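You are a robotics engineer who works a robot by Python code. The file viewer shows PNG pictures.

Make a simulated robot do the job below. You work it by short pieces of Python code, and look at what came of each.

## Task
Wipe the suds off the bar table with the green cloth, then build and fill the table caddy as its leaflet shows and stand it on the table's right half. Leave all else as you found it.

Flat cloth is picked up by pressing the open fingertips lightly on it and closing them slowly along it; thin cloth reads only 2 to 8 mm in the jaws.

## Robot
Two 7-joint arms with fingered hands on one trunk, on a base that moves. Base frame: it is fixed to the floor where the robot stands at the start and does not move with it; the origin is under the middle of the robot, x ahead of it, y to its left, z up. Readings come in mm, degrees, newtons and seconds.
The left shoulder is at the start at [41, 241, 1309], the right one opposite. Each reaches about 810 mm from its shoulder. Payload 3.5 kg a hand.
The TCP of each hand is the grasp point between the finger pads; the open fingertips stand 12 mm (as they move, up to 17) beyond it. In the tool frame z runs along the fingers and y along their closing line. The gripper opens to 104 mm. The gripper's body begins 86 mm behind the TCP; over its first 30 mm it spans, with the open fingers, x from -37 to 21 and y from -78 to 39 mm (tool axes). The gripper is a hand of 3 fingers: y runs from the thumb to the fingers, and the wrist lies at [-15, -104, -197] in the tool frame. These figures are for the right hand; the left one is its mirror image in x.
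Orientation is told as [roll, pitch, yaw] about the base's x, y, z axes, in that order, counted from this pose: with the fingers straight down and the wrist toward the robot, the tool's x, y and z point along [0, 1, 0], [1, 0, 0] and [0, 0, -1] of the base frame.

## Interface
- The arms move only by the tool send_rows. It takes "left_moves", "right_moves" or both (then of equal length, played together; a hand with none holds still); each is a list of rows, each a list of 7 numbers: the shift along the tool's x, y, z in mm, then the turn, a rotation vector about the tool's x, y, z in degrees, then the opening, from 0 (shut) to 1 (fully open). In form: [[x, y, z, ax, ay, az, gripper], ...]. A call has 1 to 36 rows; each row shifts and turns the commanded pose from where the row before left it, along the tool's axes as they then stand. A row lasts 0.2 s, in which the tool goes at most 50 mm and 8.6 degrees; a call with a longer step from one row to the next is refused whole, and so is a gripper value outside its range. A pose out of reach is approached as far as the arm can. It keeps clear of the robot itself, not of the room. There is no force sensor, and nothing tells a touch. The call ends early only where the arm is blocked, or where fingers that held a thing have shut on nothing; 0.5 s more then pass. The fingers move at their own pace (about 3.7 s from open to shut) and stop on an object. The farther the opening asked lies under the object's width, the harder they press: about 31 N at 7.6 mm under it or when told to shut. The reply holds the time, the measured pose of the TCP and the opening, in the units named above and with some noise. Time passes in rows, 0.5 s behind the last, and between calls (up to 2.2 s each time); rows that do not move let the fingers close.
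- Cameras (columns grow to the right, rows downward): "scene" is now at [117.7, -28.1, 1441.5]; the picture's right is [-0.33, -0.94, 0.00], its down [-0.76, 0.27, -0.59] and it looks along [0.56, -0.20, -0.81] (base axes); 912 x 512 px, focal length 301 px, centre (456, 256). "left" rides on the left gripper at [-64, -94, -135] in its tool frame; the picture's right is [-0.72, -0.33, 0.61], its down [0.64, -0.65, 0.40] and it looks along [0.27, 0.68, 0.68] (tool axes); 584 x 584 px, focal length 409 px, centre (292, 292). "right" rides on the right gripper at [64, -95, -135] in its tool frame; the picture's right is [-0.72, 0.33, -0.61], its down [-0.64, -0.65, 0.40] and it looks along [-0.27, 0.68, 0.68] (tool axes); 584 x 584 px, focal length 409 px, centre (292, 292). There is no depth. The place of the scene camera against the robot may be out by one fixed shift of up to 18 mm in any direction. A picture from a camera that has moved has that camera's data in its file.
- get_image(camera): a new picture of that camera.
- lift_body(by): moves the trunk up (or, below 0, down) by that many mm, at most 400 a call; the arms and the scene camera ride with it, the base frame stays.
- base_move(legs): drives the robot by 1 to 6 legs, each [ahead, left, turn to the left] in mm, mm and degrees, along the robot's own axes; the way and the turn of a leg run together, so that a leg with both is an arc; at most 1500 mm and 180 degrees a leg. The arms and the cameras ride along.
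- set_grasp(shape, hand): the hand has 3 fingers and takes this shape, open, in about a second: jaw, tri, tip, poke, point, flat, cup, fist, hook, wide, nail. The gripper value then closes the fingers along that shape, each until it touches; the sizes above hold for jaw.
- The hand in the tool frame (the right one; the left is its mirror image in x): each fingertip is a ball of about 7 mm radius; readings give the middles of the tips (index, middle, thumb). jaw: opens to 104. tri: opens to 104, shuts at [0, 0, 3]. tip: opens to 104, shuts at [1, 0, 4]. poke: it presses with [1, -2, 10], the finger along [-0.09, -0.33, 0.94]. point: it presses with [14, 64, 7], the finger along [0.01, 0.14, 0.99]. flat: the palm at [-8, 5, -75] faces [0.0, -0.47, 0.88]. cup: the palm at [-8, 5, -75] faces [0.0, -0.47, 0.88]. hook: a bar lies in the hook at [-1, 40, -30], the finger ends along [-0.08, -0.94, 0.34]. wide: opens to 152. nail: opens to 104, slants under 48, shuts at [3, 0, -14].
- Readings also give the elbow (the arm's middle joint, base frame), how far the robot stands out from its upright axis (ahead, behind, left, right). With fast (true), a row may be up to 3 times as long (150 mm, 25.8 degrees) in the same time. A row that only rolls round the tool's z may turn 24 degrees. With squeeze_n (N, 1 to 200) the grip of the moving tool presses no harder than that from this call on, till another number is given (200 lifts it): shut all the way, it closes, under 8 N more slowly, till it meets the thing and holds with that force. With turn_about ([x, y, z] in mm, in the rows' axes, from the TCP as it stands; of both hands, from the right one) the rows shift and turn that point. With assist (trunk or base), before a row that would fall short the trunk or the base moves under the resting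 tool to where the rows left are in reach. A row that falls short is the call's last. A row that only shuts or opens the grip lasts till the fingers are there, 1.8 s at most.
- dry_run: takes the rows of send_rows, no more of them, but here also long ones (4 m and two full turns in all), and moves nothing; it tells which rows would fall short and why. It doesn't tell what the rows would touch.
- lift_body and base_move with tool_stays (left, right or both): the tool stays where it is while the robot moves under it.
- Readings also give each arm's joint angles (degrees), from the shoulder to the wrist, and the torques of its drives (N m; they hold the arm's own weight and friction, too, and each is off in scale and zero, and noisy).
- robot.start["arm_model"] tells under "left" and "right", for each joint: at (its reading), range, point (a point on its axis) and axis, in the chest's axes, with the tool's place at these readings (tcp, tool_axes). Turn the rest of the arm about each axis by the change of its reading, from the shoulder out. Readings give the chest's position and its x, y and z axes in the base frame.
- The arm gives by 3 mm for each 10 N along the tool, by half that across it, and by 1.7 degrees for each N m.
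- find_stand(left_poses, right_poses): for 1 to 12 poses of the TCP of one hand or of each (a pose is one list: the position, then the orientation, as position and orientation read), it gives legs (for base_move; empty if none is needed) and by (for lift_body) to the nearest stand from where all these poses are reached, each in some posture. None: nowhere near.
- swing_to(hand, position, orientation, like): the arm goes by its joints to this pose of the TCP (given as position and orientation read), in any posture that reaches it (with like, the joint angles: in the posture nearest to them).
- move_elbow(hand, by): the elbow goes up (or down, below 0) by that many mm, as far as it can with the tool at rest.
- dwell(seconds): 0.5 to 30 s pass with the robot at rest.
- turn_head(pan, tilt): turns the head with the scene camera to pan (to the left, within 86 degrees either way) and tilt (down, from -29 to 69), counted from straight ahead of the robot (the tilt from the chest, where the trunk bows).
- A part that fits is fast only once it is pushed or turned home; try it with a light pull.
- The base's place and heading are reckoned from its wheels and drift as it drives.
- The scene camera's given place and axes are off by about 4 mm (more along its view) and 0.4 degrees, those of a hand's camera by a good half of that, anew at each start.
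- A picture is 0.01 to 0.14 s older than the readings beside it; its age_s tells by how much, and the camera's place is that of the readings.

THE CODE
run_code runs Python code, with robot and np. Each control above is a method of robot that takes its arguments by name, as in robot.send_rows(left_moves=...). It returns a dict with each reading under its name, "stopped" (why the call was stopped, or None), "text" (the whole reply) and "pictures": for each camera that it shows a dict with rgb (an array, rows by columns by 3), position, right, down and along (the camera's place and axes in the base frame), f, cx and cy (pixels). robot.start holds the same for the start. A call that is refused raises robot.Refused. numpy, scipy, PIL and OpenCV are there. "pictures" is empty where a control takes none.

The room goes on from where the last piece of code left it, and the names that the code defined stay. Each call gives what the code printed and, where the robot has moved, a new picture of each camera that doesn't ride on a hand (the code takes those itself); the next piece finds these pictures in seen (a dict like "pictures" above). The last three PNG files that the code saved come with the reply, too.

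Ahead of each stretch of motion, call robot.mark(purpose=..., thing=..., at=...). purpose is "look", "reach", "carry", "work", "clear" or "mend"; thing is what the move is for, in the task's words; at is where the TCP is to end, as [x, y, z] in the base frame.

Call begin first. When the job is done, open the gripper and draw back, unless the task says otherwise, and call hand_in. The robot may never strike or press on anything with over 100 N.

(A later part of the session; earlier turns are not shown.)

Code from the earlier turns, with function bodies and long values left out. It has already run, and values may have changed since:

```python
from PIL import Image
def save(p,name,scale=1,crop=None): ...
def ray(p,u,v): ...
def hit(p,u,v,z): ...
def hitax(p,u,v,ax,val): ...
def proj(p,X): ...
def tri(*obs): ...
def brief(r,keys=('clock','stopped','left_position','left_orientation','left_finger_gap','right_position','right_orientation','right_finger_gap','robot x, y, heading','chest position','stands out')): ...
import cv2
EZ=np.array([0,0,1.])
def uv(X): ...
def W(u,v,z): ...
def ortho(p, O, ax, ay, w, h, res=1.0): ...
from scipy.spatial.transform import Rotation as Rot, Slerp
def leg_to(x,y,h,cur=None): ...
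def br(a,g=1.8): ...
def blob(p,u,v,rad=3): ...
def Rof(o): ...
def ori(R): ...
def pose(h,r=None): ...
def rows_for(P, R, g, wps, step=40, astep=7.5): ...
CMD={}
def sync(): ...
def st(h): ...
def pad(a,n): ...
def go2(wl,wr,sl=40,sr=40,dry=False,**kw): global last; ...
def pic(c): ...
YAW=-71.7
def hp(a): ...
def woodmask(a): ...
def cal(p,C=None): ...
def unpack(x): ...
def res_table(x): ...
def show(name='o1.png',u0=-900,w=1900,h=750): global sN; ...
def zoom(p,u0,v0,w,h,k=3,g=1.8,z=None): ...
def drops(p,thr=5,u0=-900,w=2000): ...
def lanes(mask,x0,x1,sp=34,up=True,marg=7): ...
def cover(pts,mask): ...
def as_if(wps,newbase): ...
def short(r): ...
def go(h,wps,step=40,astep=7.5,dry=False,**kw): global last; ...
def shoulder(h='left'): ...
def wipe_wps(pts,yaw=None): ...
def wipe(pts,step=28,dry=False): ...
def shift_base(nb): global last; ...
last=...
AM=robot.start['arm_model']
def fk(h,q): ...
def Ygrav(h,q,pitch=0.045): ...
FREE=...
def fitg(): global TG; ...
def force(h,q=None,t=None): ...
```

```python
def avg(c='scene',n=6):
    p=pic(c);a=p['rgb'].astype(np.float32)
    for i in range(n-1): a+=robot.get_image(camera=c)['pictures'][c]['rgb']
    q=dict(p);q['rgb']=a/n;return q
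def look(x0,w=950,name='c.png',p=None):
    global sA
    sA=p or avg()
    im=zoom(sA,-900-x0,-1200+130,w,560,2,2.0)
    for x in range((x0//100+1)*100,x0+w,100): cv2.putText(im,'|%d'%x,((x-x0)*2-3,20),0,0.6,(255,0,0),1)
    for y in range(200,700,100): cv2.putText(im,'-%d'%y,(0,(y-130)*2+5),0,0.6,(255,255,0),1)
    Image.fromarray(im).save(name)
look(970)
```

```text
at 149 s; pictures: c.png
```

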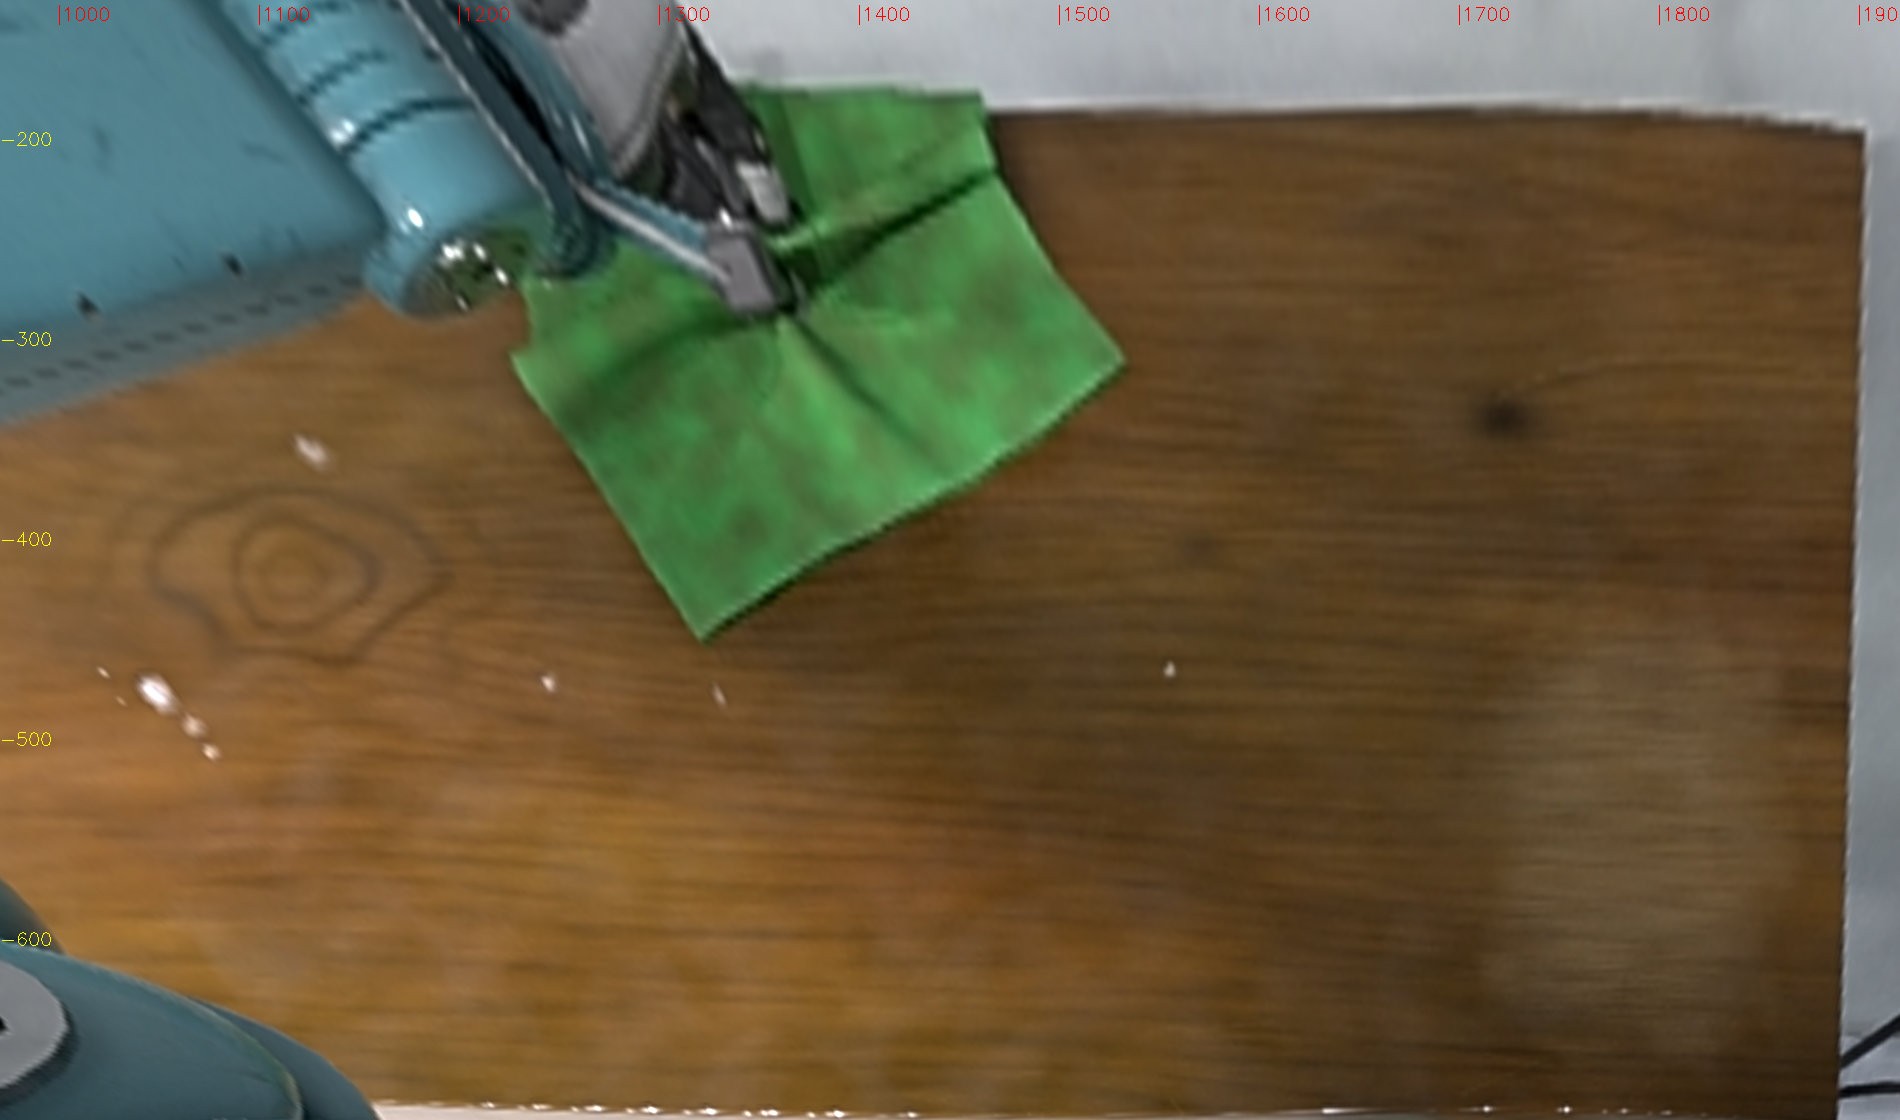

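```python
ZW=1006.3
wipe([[1535,462],[1800,545],[1560,471],[1330,482],[1212,475]])
print(force('left'));look(970)
```

```text
every row is in reach n=5
left t 160.5 uv [-2110.7  -722.6  1010.5] ori [ -0.4  -8.8 -62.7] err [1.3 2.4 4.4] [-0.1 -0.4  0.1] gap 2.9 elbow [-2119.1  -391.6  1387.1] 
   q [55.4, 112.5, -101.1, 98.9, 3.4, -11.0, 108.3] tau [-0.62, 7.17, 3.46, -1.78, -0.11, -0.3, -0.08]
[-1.3  1.6  5.7]
at 161 s; pictures: scene, c.png
```

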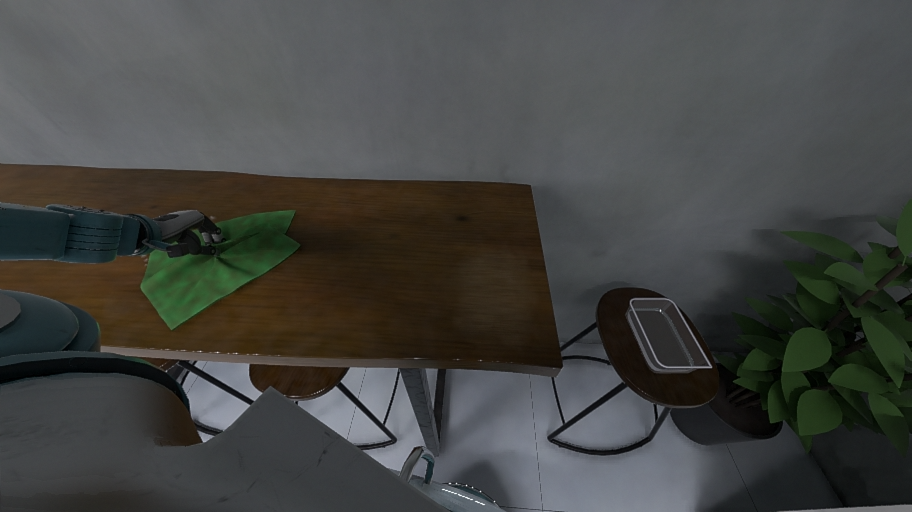

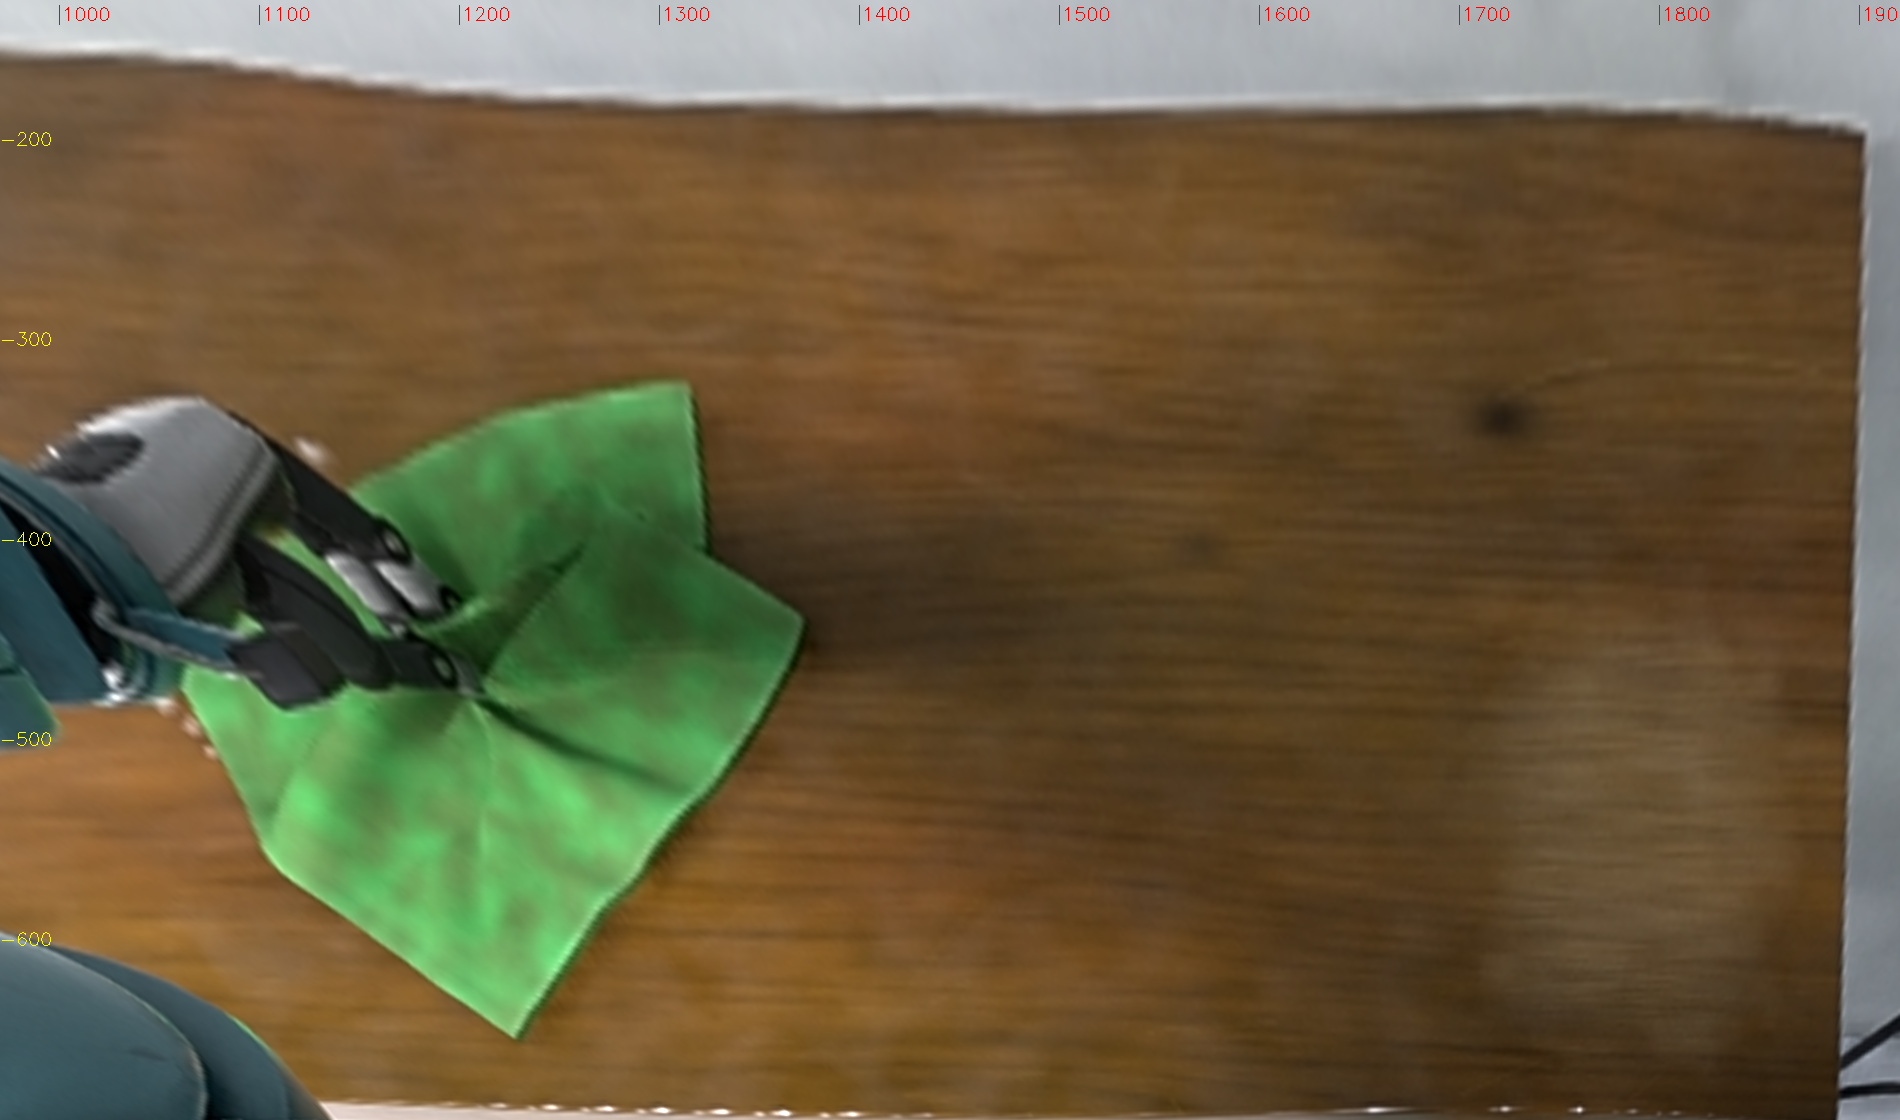

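```python
robot.mark(purpose='work',thing='wipe the suds off the bar table with the green cloth',at=list(CMD['left'][0]))
shift_base([*W(-1980,-200,0)[:2],YAW-26]);sync();print(force('left'))
look(400);show()
```

```text
None [-1823.9, -812.4, -98.2] [-1986.7  -198.6     0. ]
left t 173.6 uv [-2121.7  -716.6  1011.2] ori [ -0.2  -8.9 -62.8] err [-9.7  8.4  5.1] [-0.2 -0.2  0.1] gap 2.7 elbow [-1849.8  -603.2  1202.7] 
   q [64.5, 17.4, -82.4, 92.2, 18.9, -102.8, 103.5] tau [11.11, -1.27, 4.52, 1.39, 0.09, 0.14, -0.08]
[ 0.6 -1.3  4.4]
at 175 s; pictures: scene, c.png, o1.png
```

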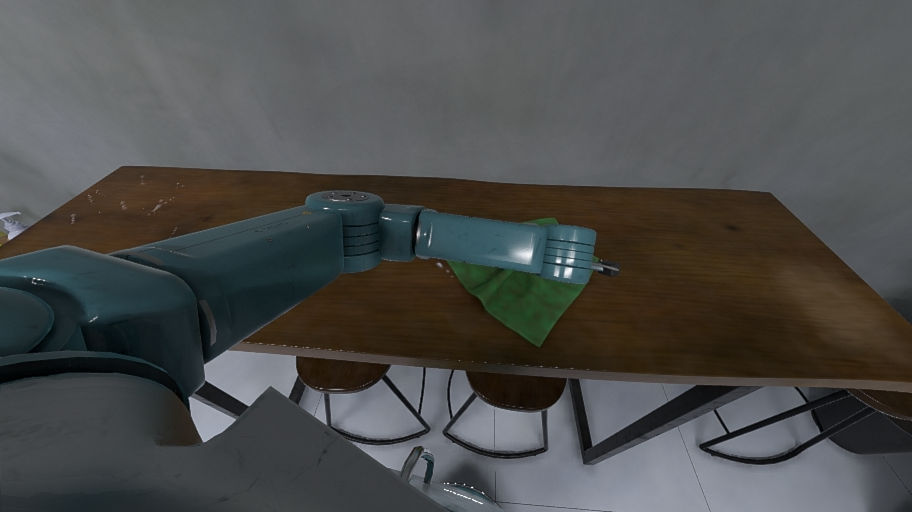

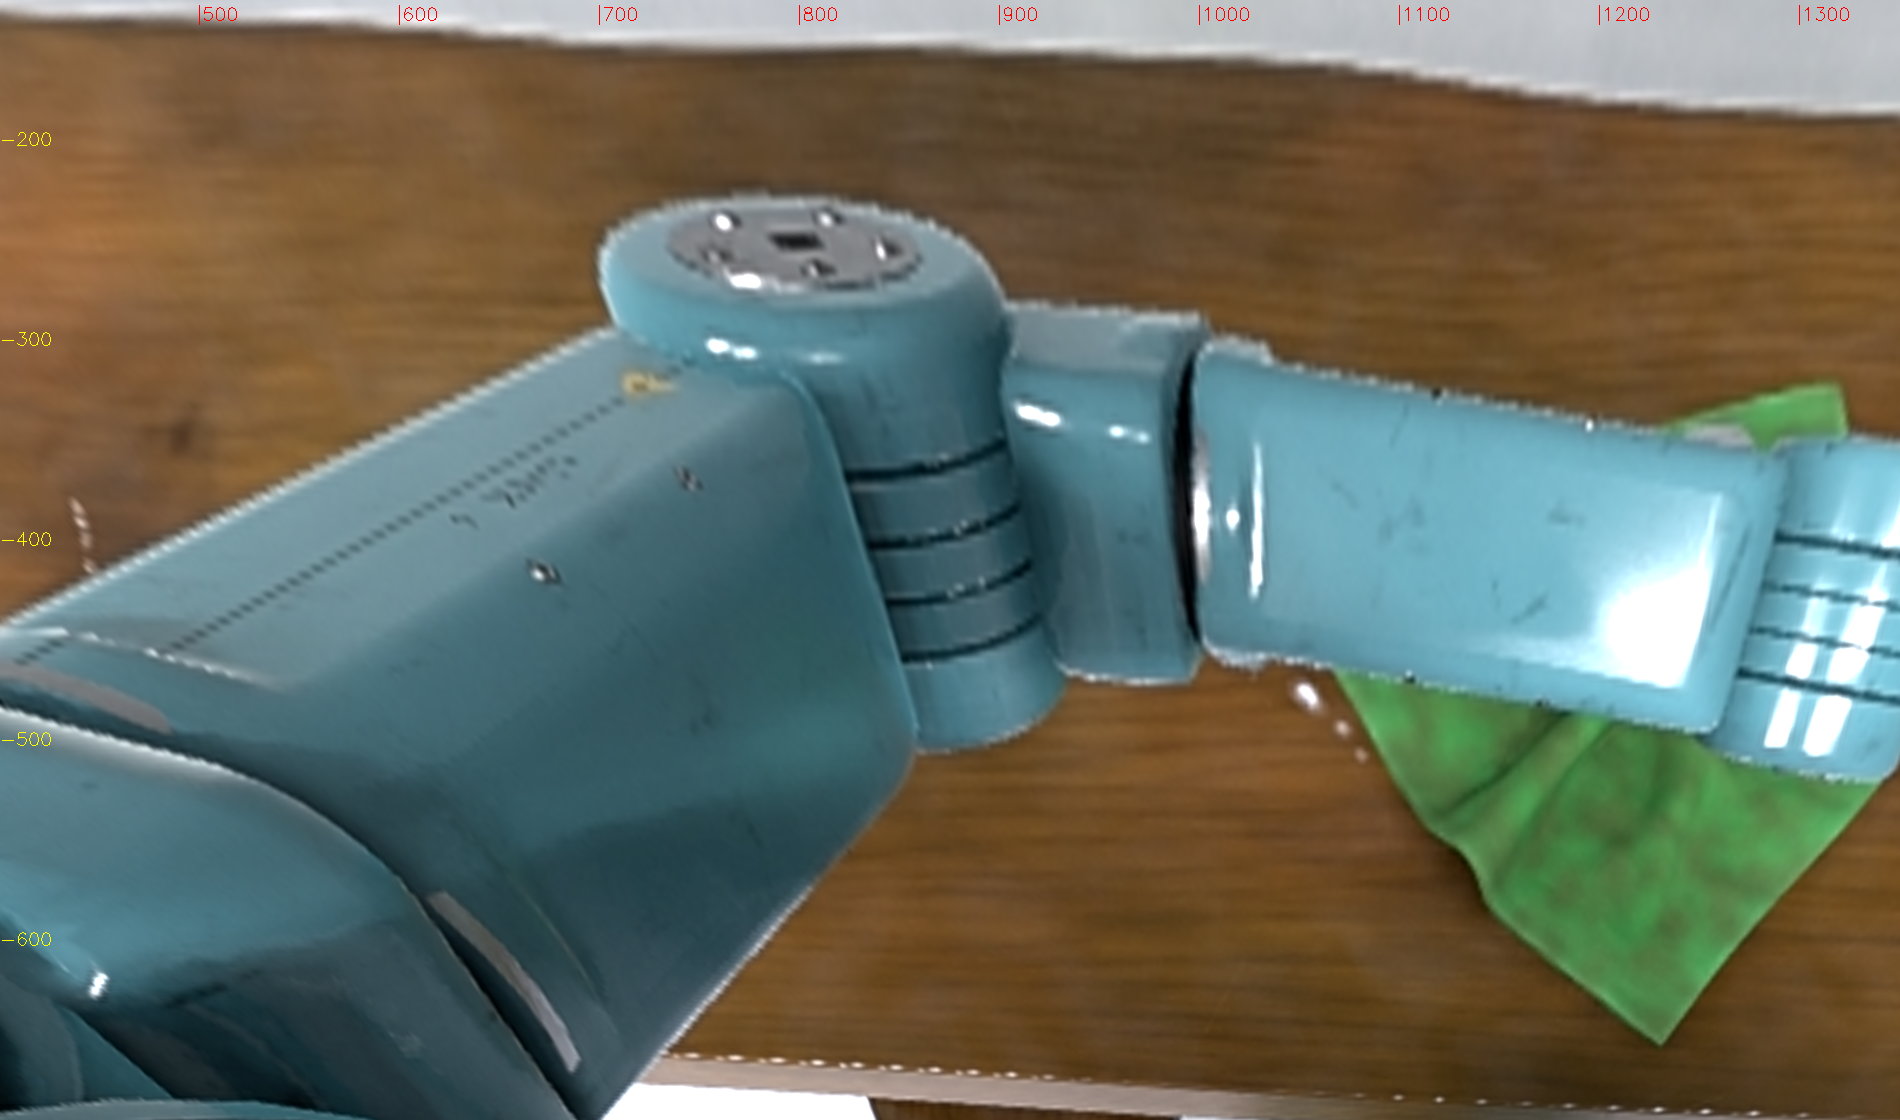

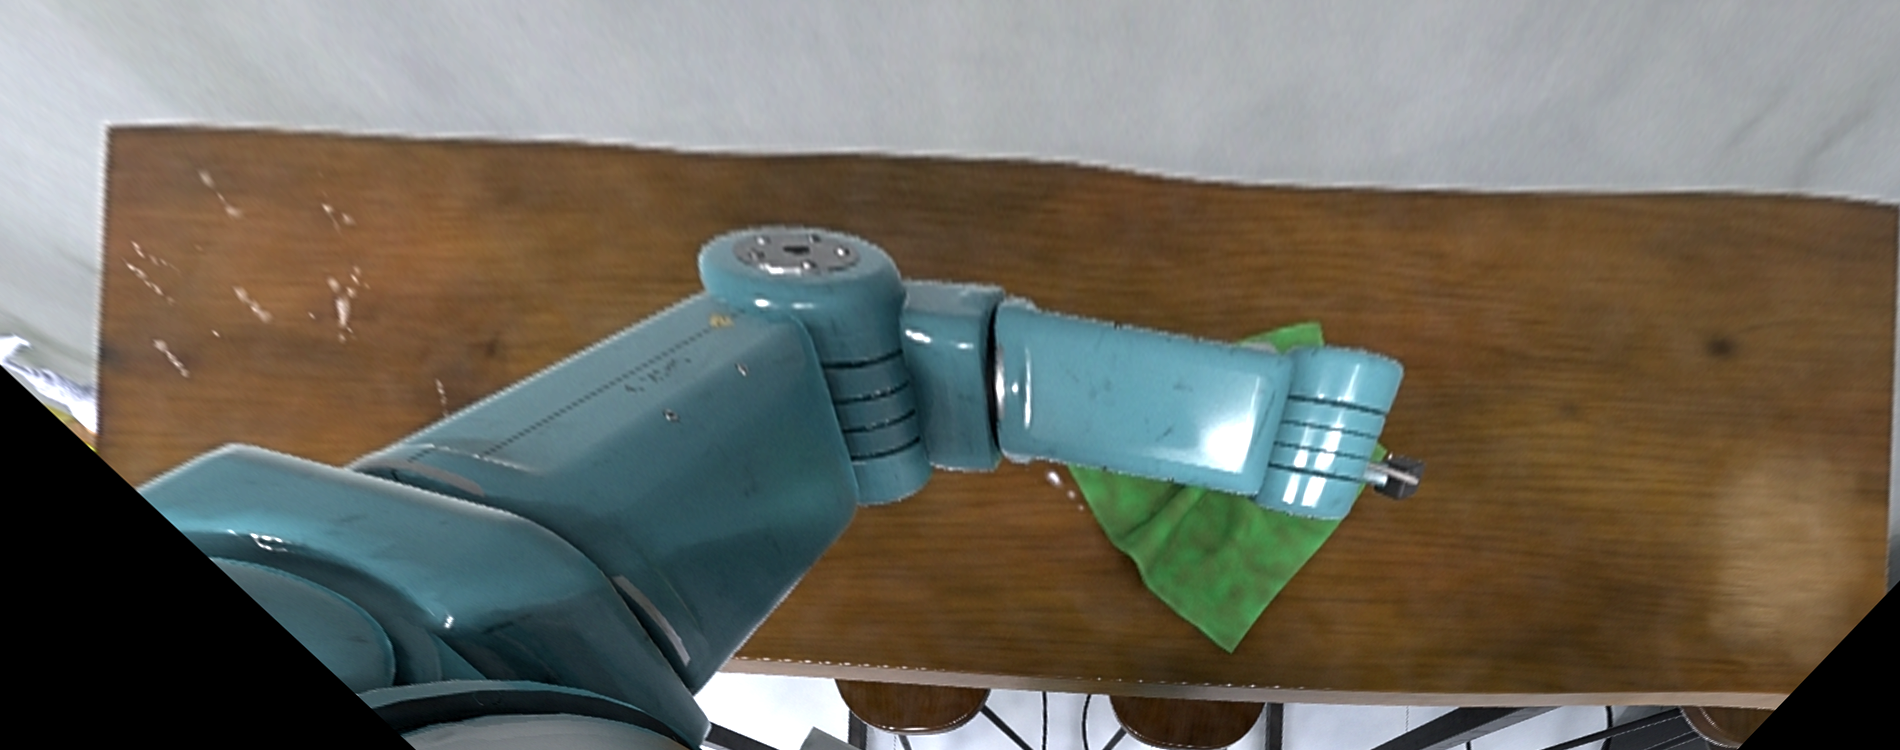

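```python
ZW=1008.6
wipe([[1150,388],[1118,338],[1098,534],[1018,458],[925,440],[830,410],[722,503],[660,536],[560,536]],25)
print(force('left'));look(400)
```

```text
every row is in reach n=9
left t 186.2 uv [-1461.8  -664.6  1012.1] ori [ -0.5  -6.7 -61.7] err [-1.8 -0.6  3.3] [-0.2 -0.5  0.3] gap 1.7 elbow [-1488.8  -343.6  1392.4] 
   q [66.1, 123.2, -112.0, 104.2, 11.9, -8.0, 93.0] tau [-3.82, 5.66, 3.21, -2.24, 0.04, -0.36, -0.21]
[-1.9 -0.7  4.8]
at 186 s; pictures: scene, c.png
```

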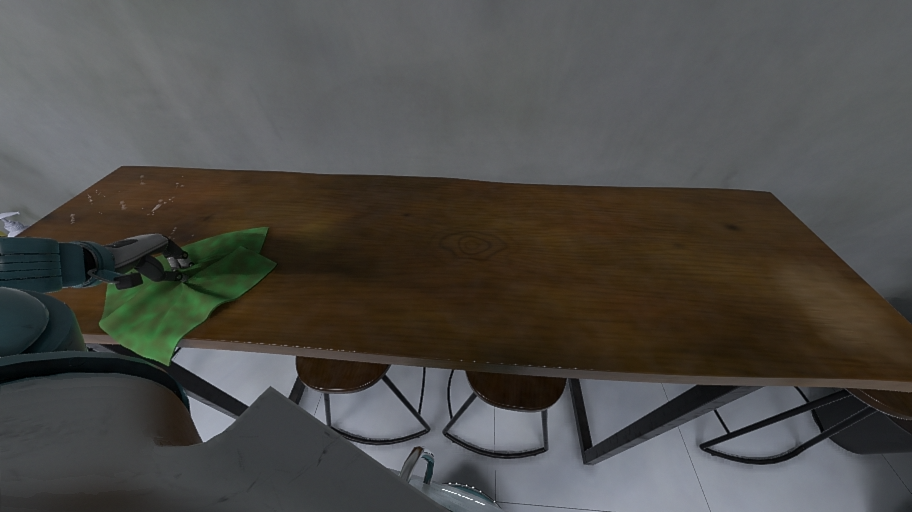

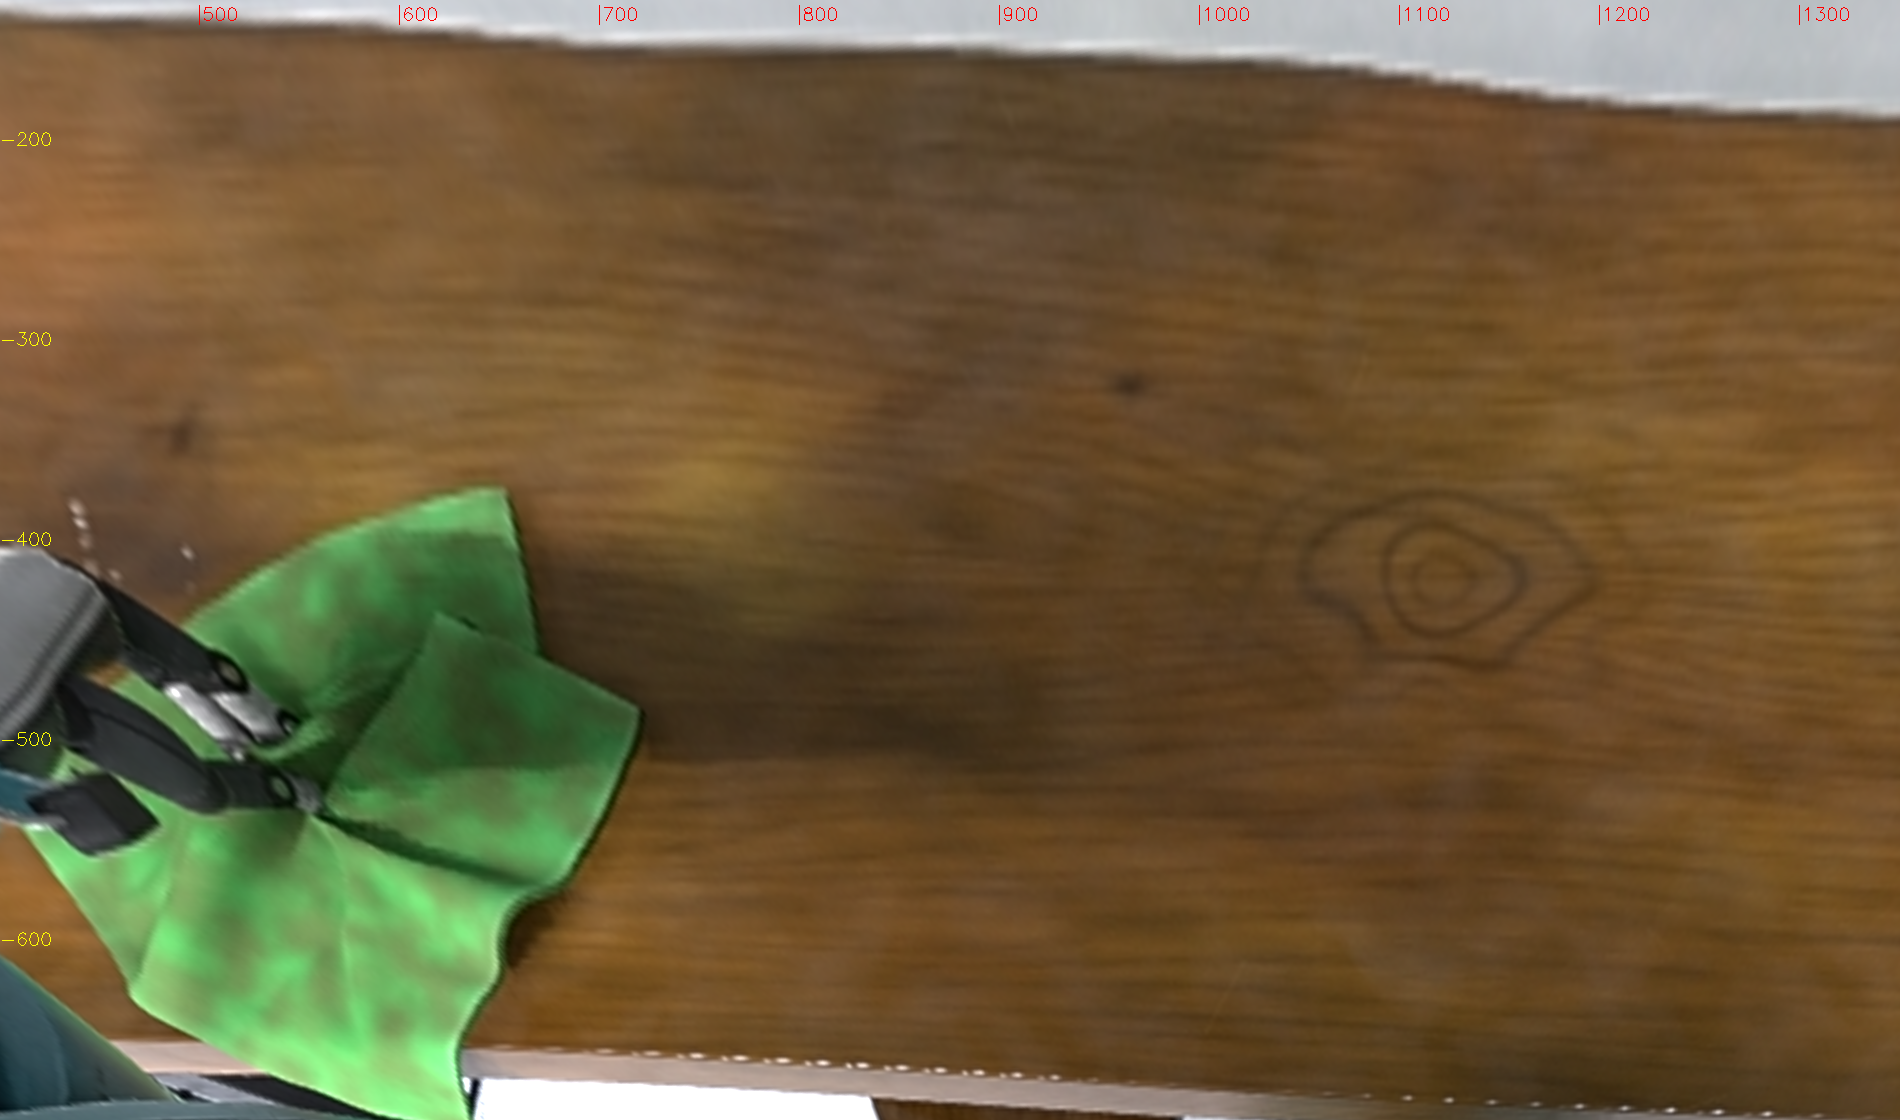

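```python
shift_base([*W(-1385,-222,0)[:2],YAW-26]);sync();print(force('left'),last['left_fingertips'])
look(0);save(pic('left'),'h.png',1.5)
```

```text
None [-1241.0, -651.6, -98.8] [-1382.8  -229.      0. ]
left t 200.9 uv [-1462.9  -668.6  1012.5] ori [ -0.1  -6.7 -62.4] err [-2.9 -4.6  3.7] [-0.2 -0.2  1. ] gap 1.7 elbow [-1223.8  -656.7  1253.1] 
   q [76.2, 23.7, -101.7, 113.9, 34.9, -108.4, 127.8] tau [8.97, -1.08, 4.73, 1.08, 0.28, 0.51, -0.14]
[ 1.4 -2.3  6.3] [[-7.4, 12.9, 4.6], [11.5, 6.8, 2.6], [-2.0, 0.8, 0.3]]
at 202 s; pictures: scene, c.png, h.png
```

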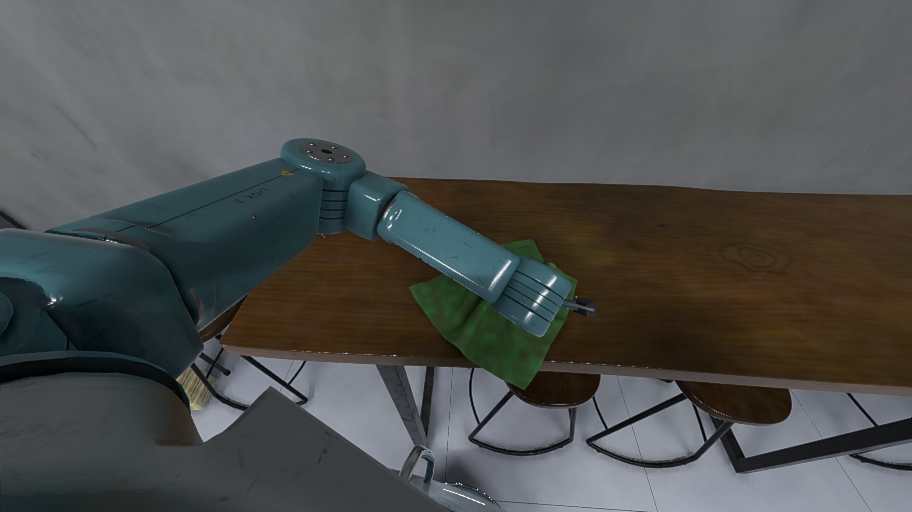

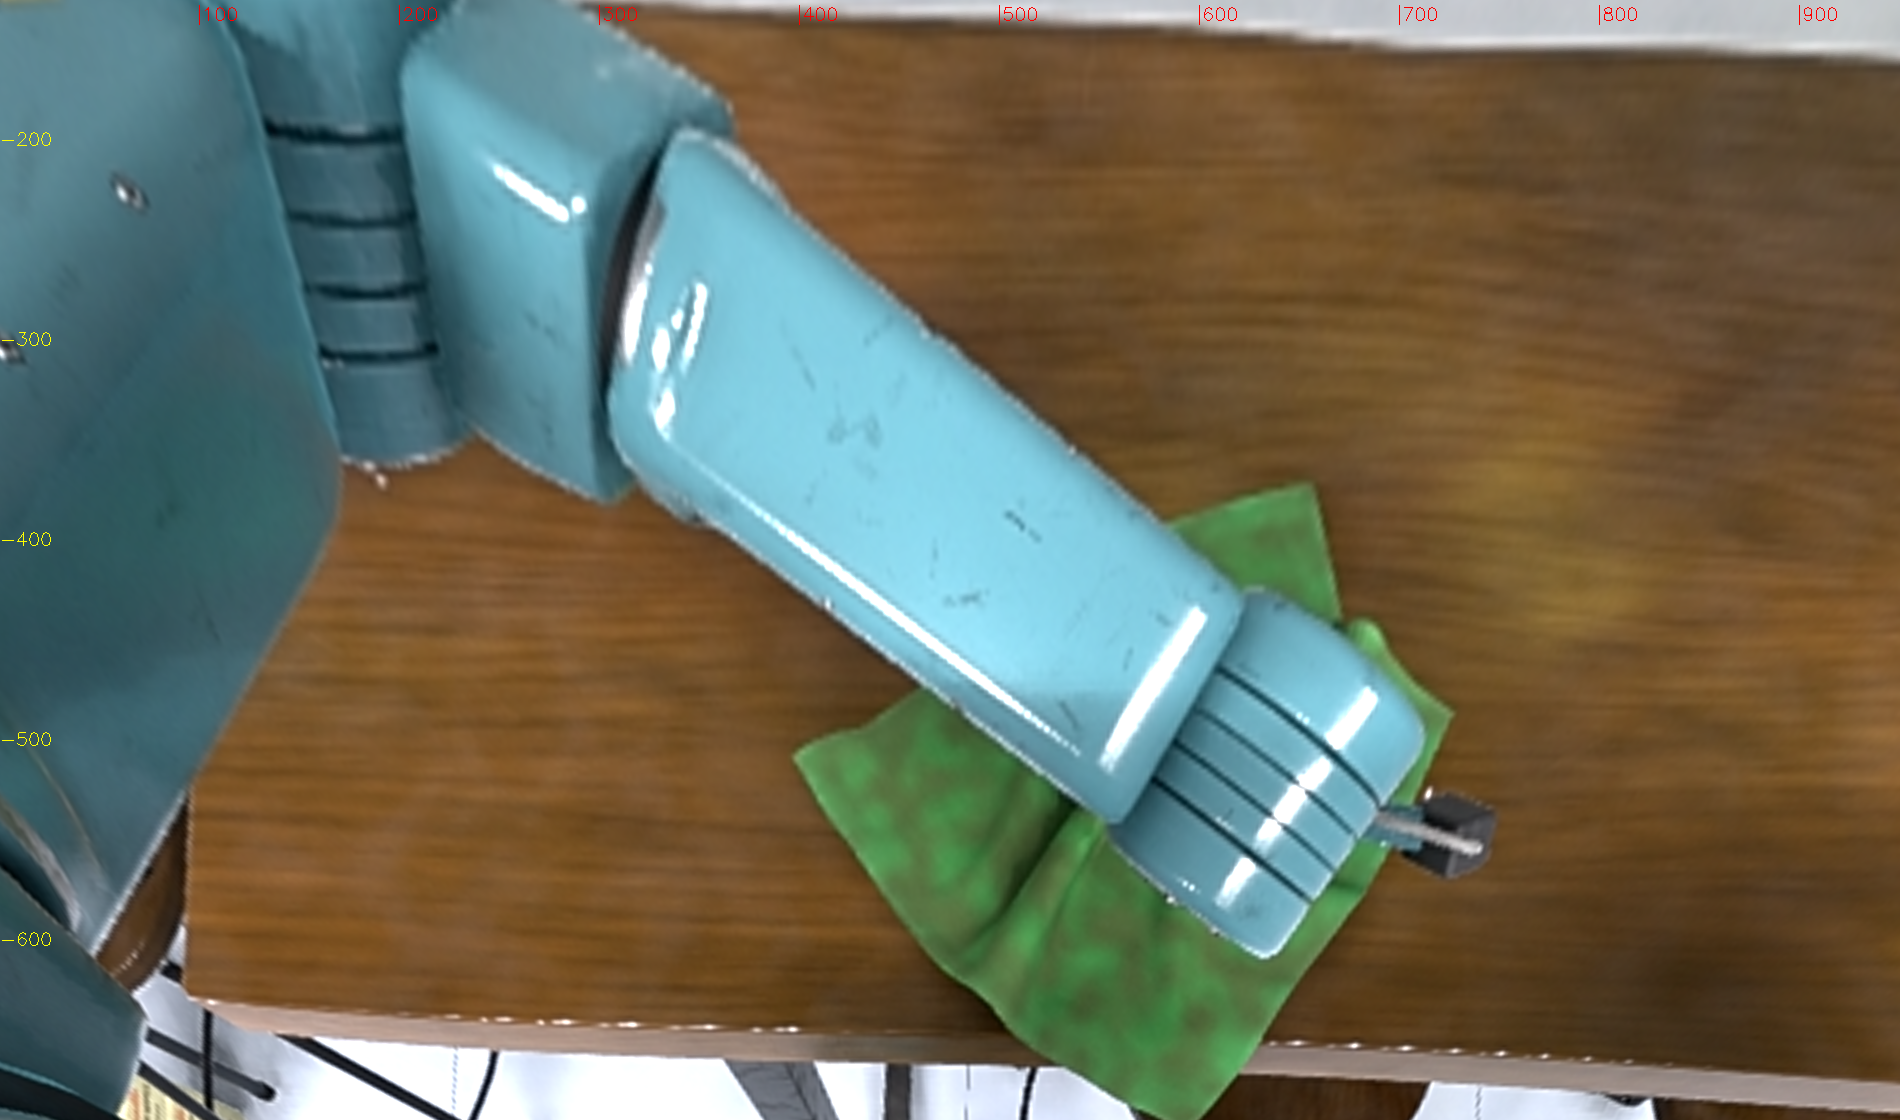

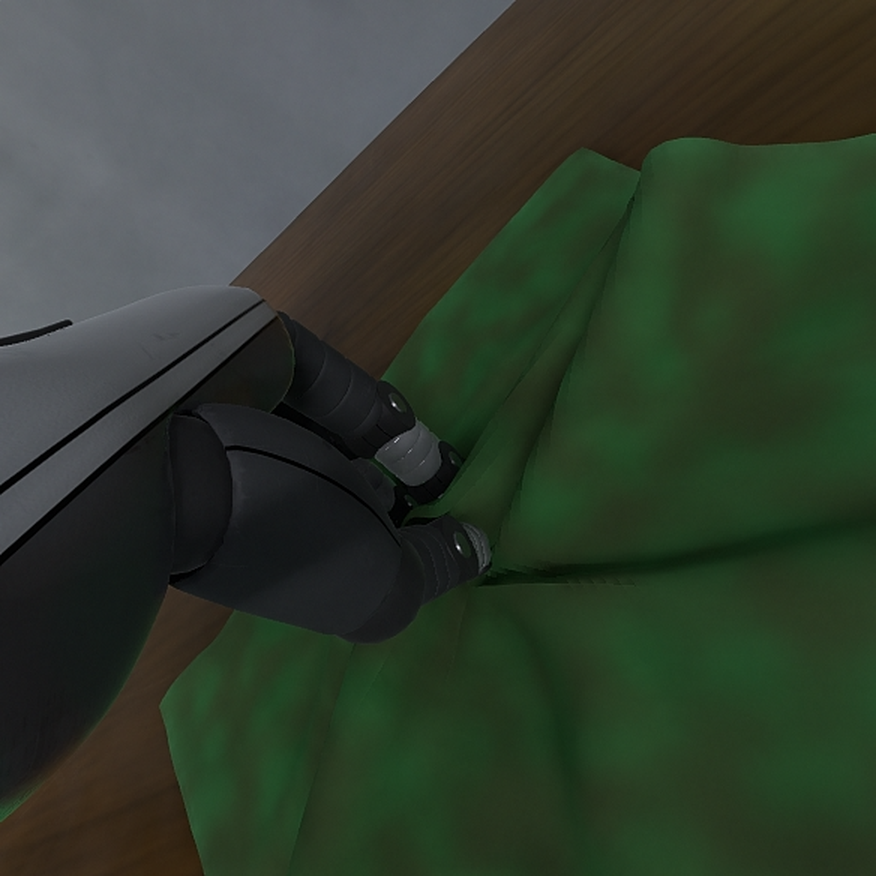

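```python
ZW=1009.4
wipe([[492,550],[482,505],[504,384],[468,395],[456,458],[438,440],[441,368],[352,348],[354,265],[350,215],[318,163],[336,290],[316,324],[272,322],[238,282],[245,215],[199,165],[182,278],[136,242],[132,268],[182,308],[234,338],[152,338],[198,386],[265,500]],25)
print(force('left'));look(0);save(pic('left'),'h.png',1.5)
```

```text
every row is in reach n=25
left t 222.4 uv [-1164.8  -702.8  1013.1] ori [ -0.1   0.6 -76.9] err [ 0.2 -2.8  3.8] [-1.1 -0.1 -0.1] gap 2.1 elbow [-909.  -503.6 1333.3] 
   q [81.7, 96.1, -112.4, 136.3, 25.4, -58.1, 86.4] tau [-1.84, 0.18, -0.34, 2.1, 1.51, 0.39, -0.2]
[ 2.2 -4.7 14.8]
at 223 s; pictures: scene, c.png, h.png
```

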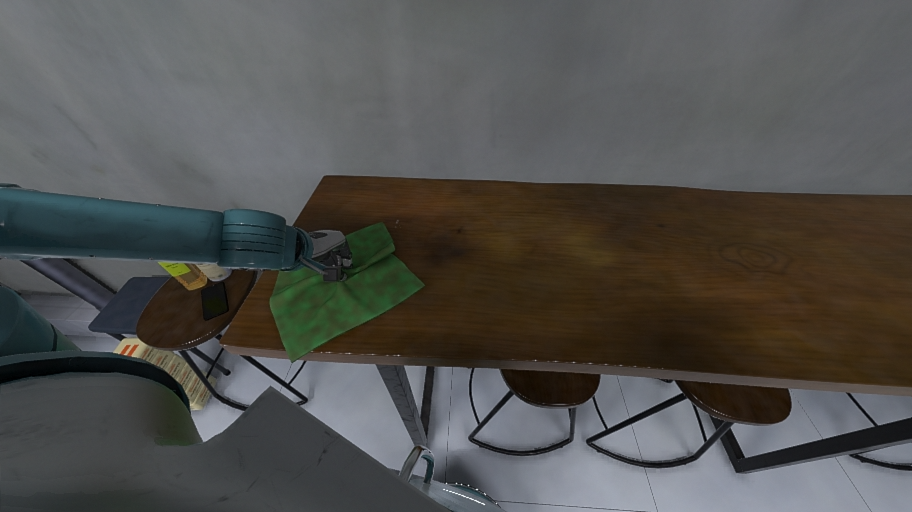

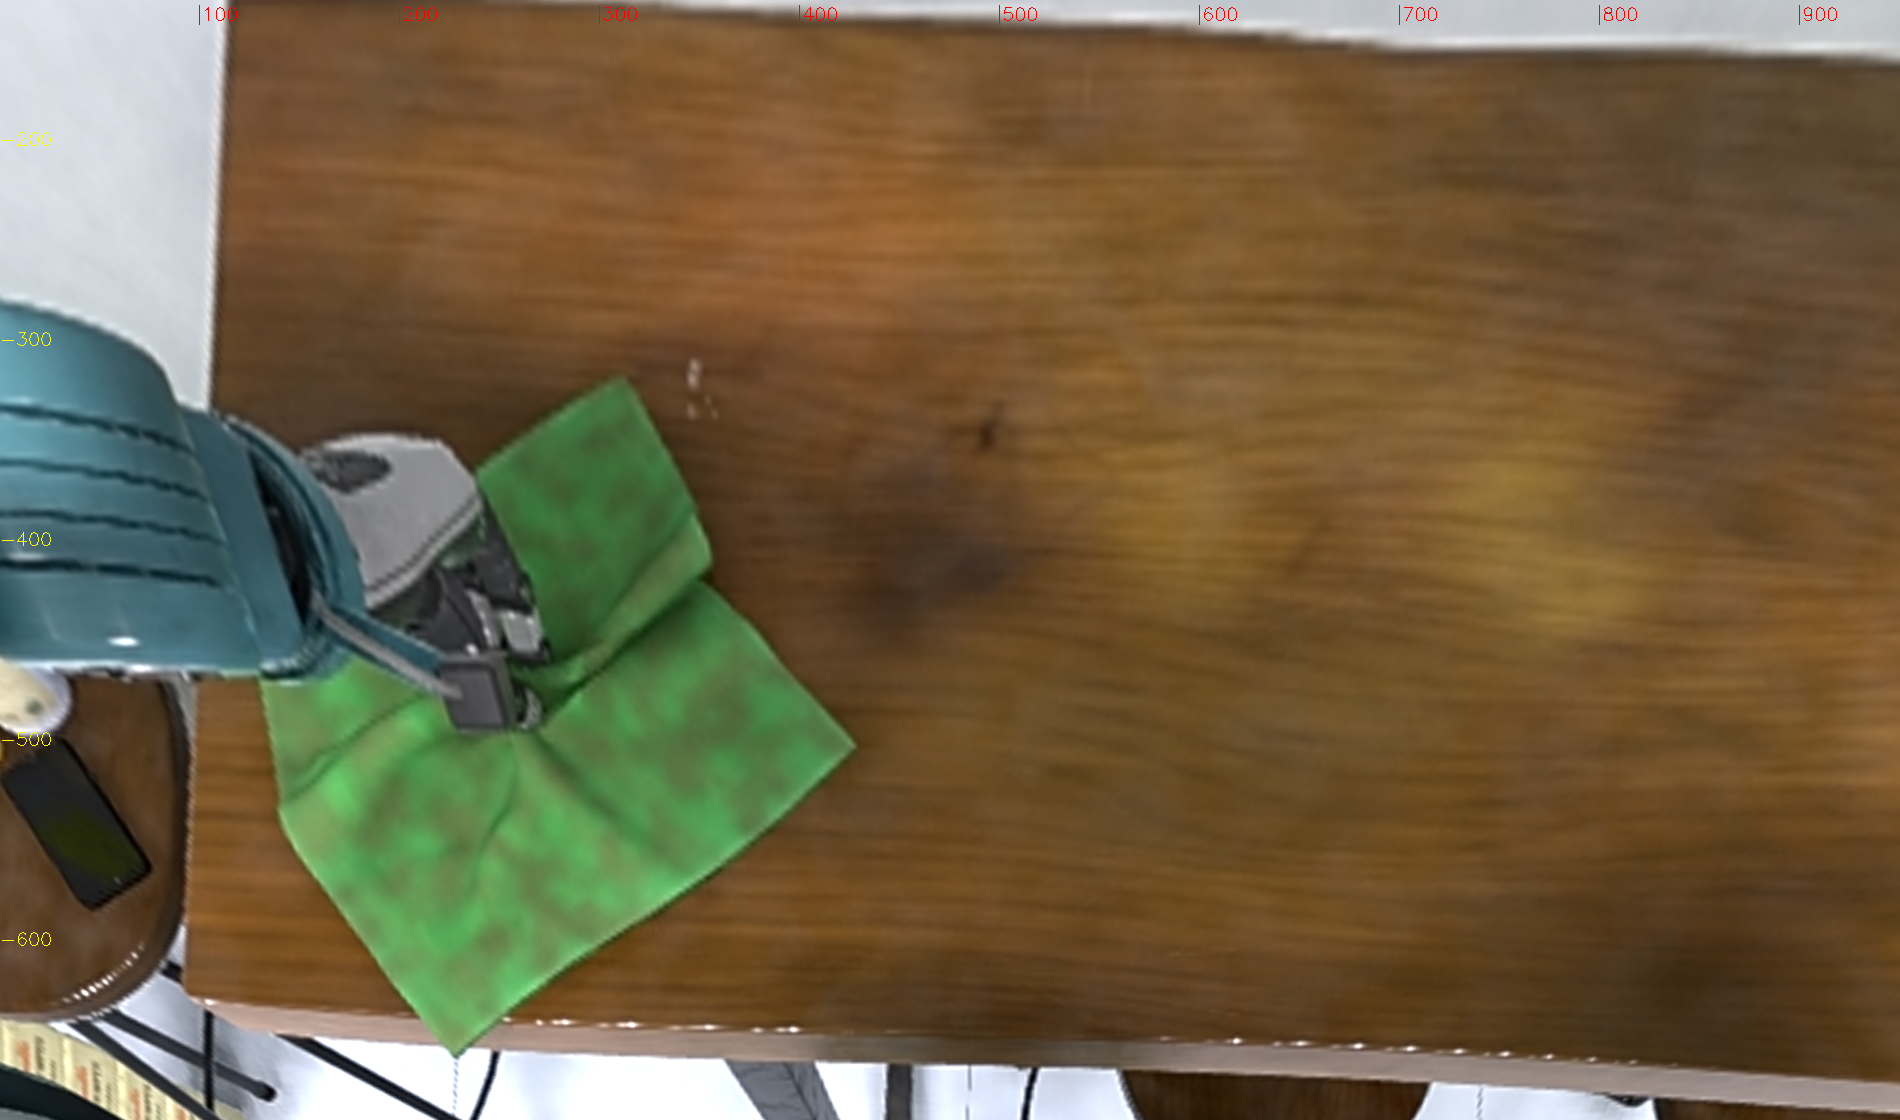

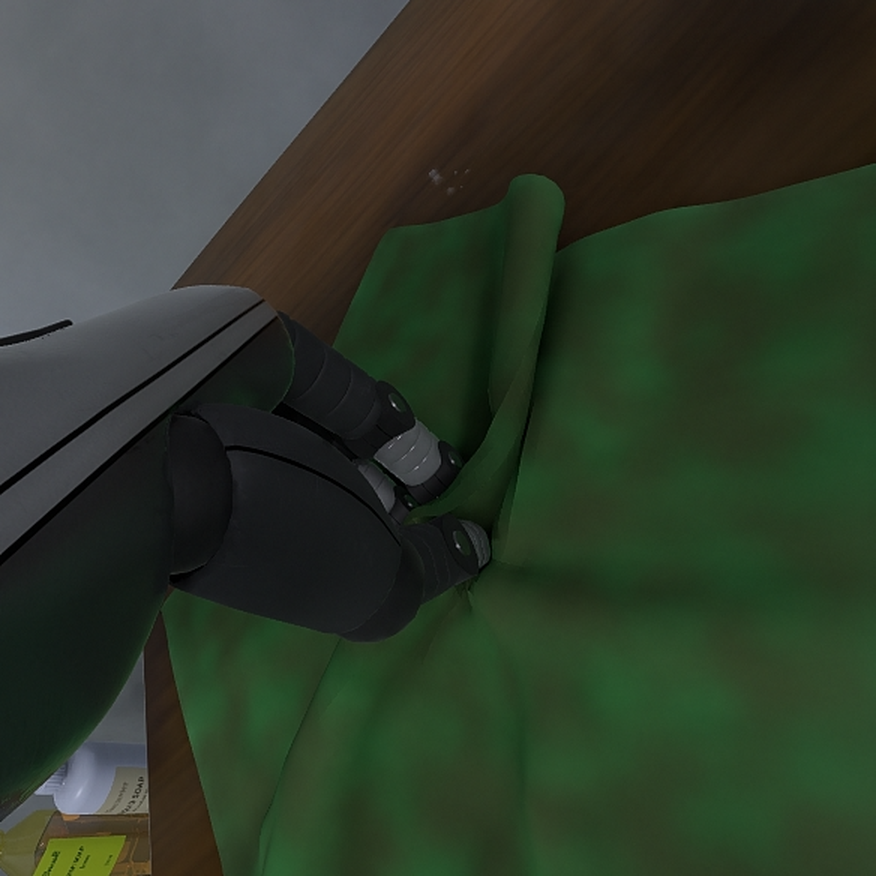

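```python
ZW=1008.6
wipe([[348,372],[351,292]],20)
print(force('left'));look(0);save(pic('left'),'h.png',1.5)
```

```text
every row is in reach n=2
left t 225.6 uv [-1253.1  -904.7  1011.7] ori [ -0.1 -12.  -81.2] err [-2.1  3.3  3.7] [-0.2 -0.1 -0. ] gap 2.1 elbow [-1009.1  -620.7  1307.2] 
   q [81.9, 66.1, -106.8, 96.3, 25.6, -44.2, 86.1] tau [6.39, 0.88, 3.67, -0.44, 0.03, -0.03, 0.0]
[1.  3.1 9.6]
at 227 s; pictures: scene, c.png, h.png
```

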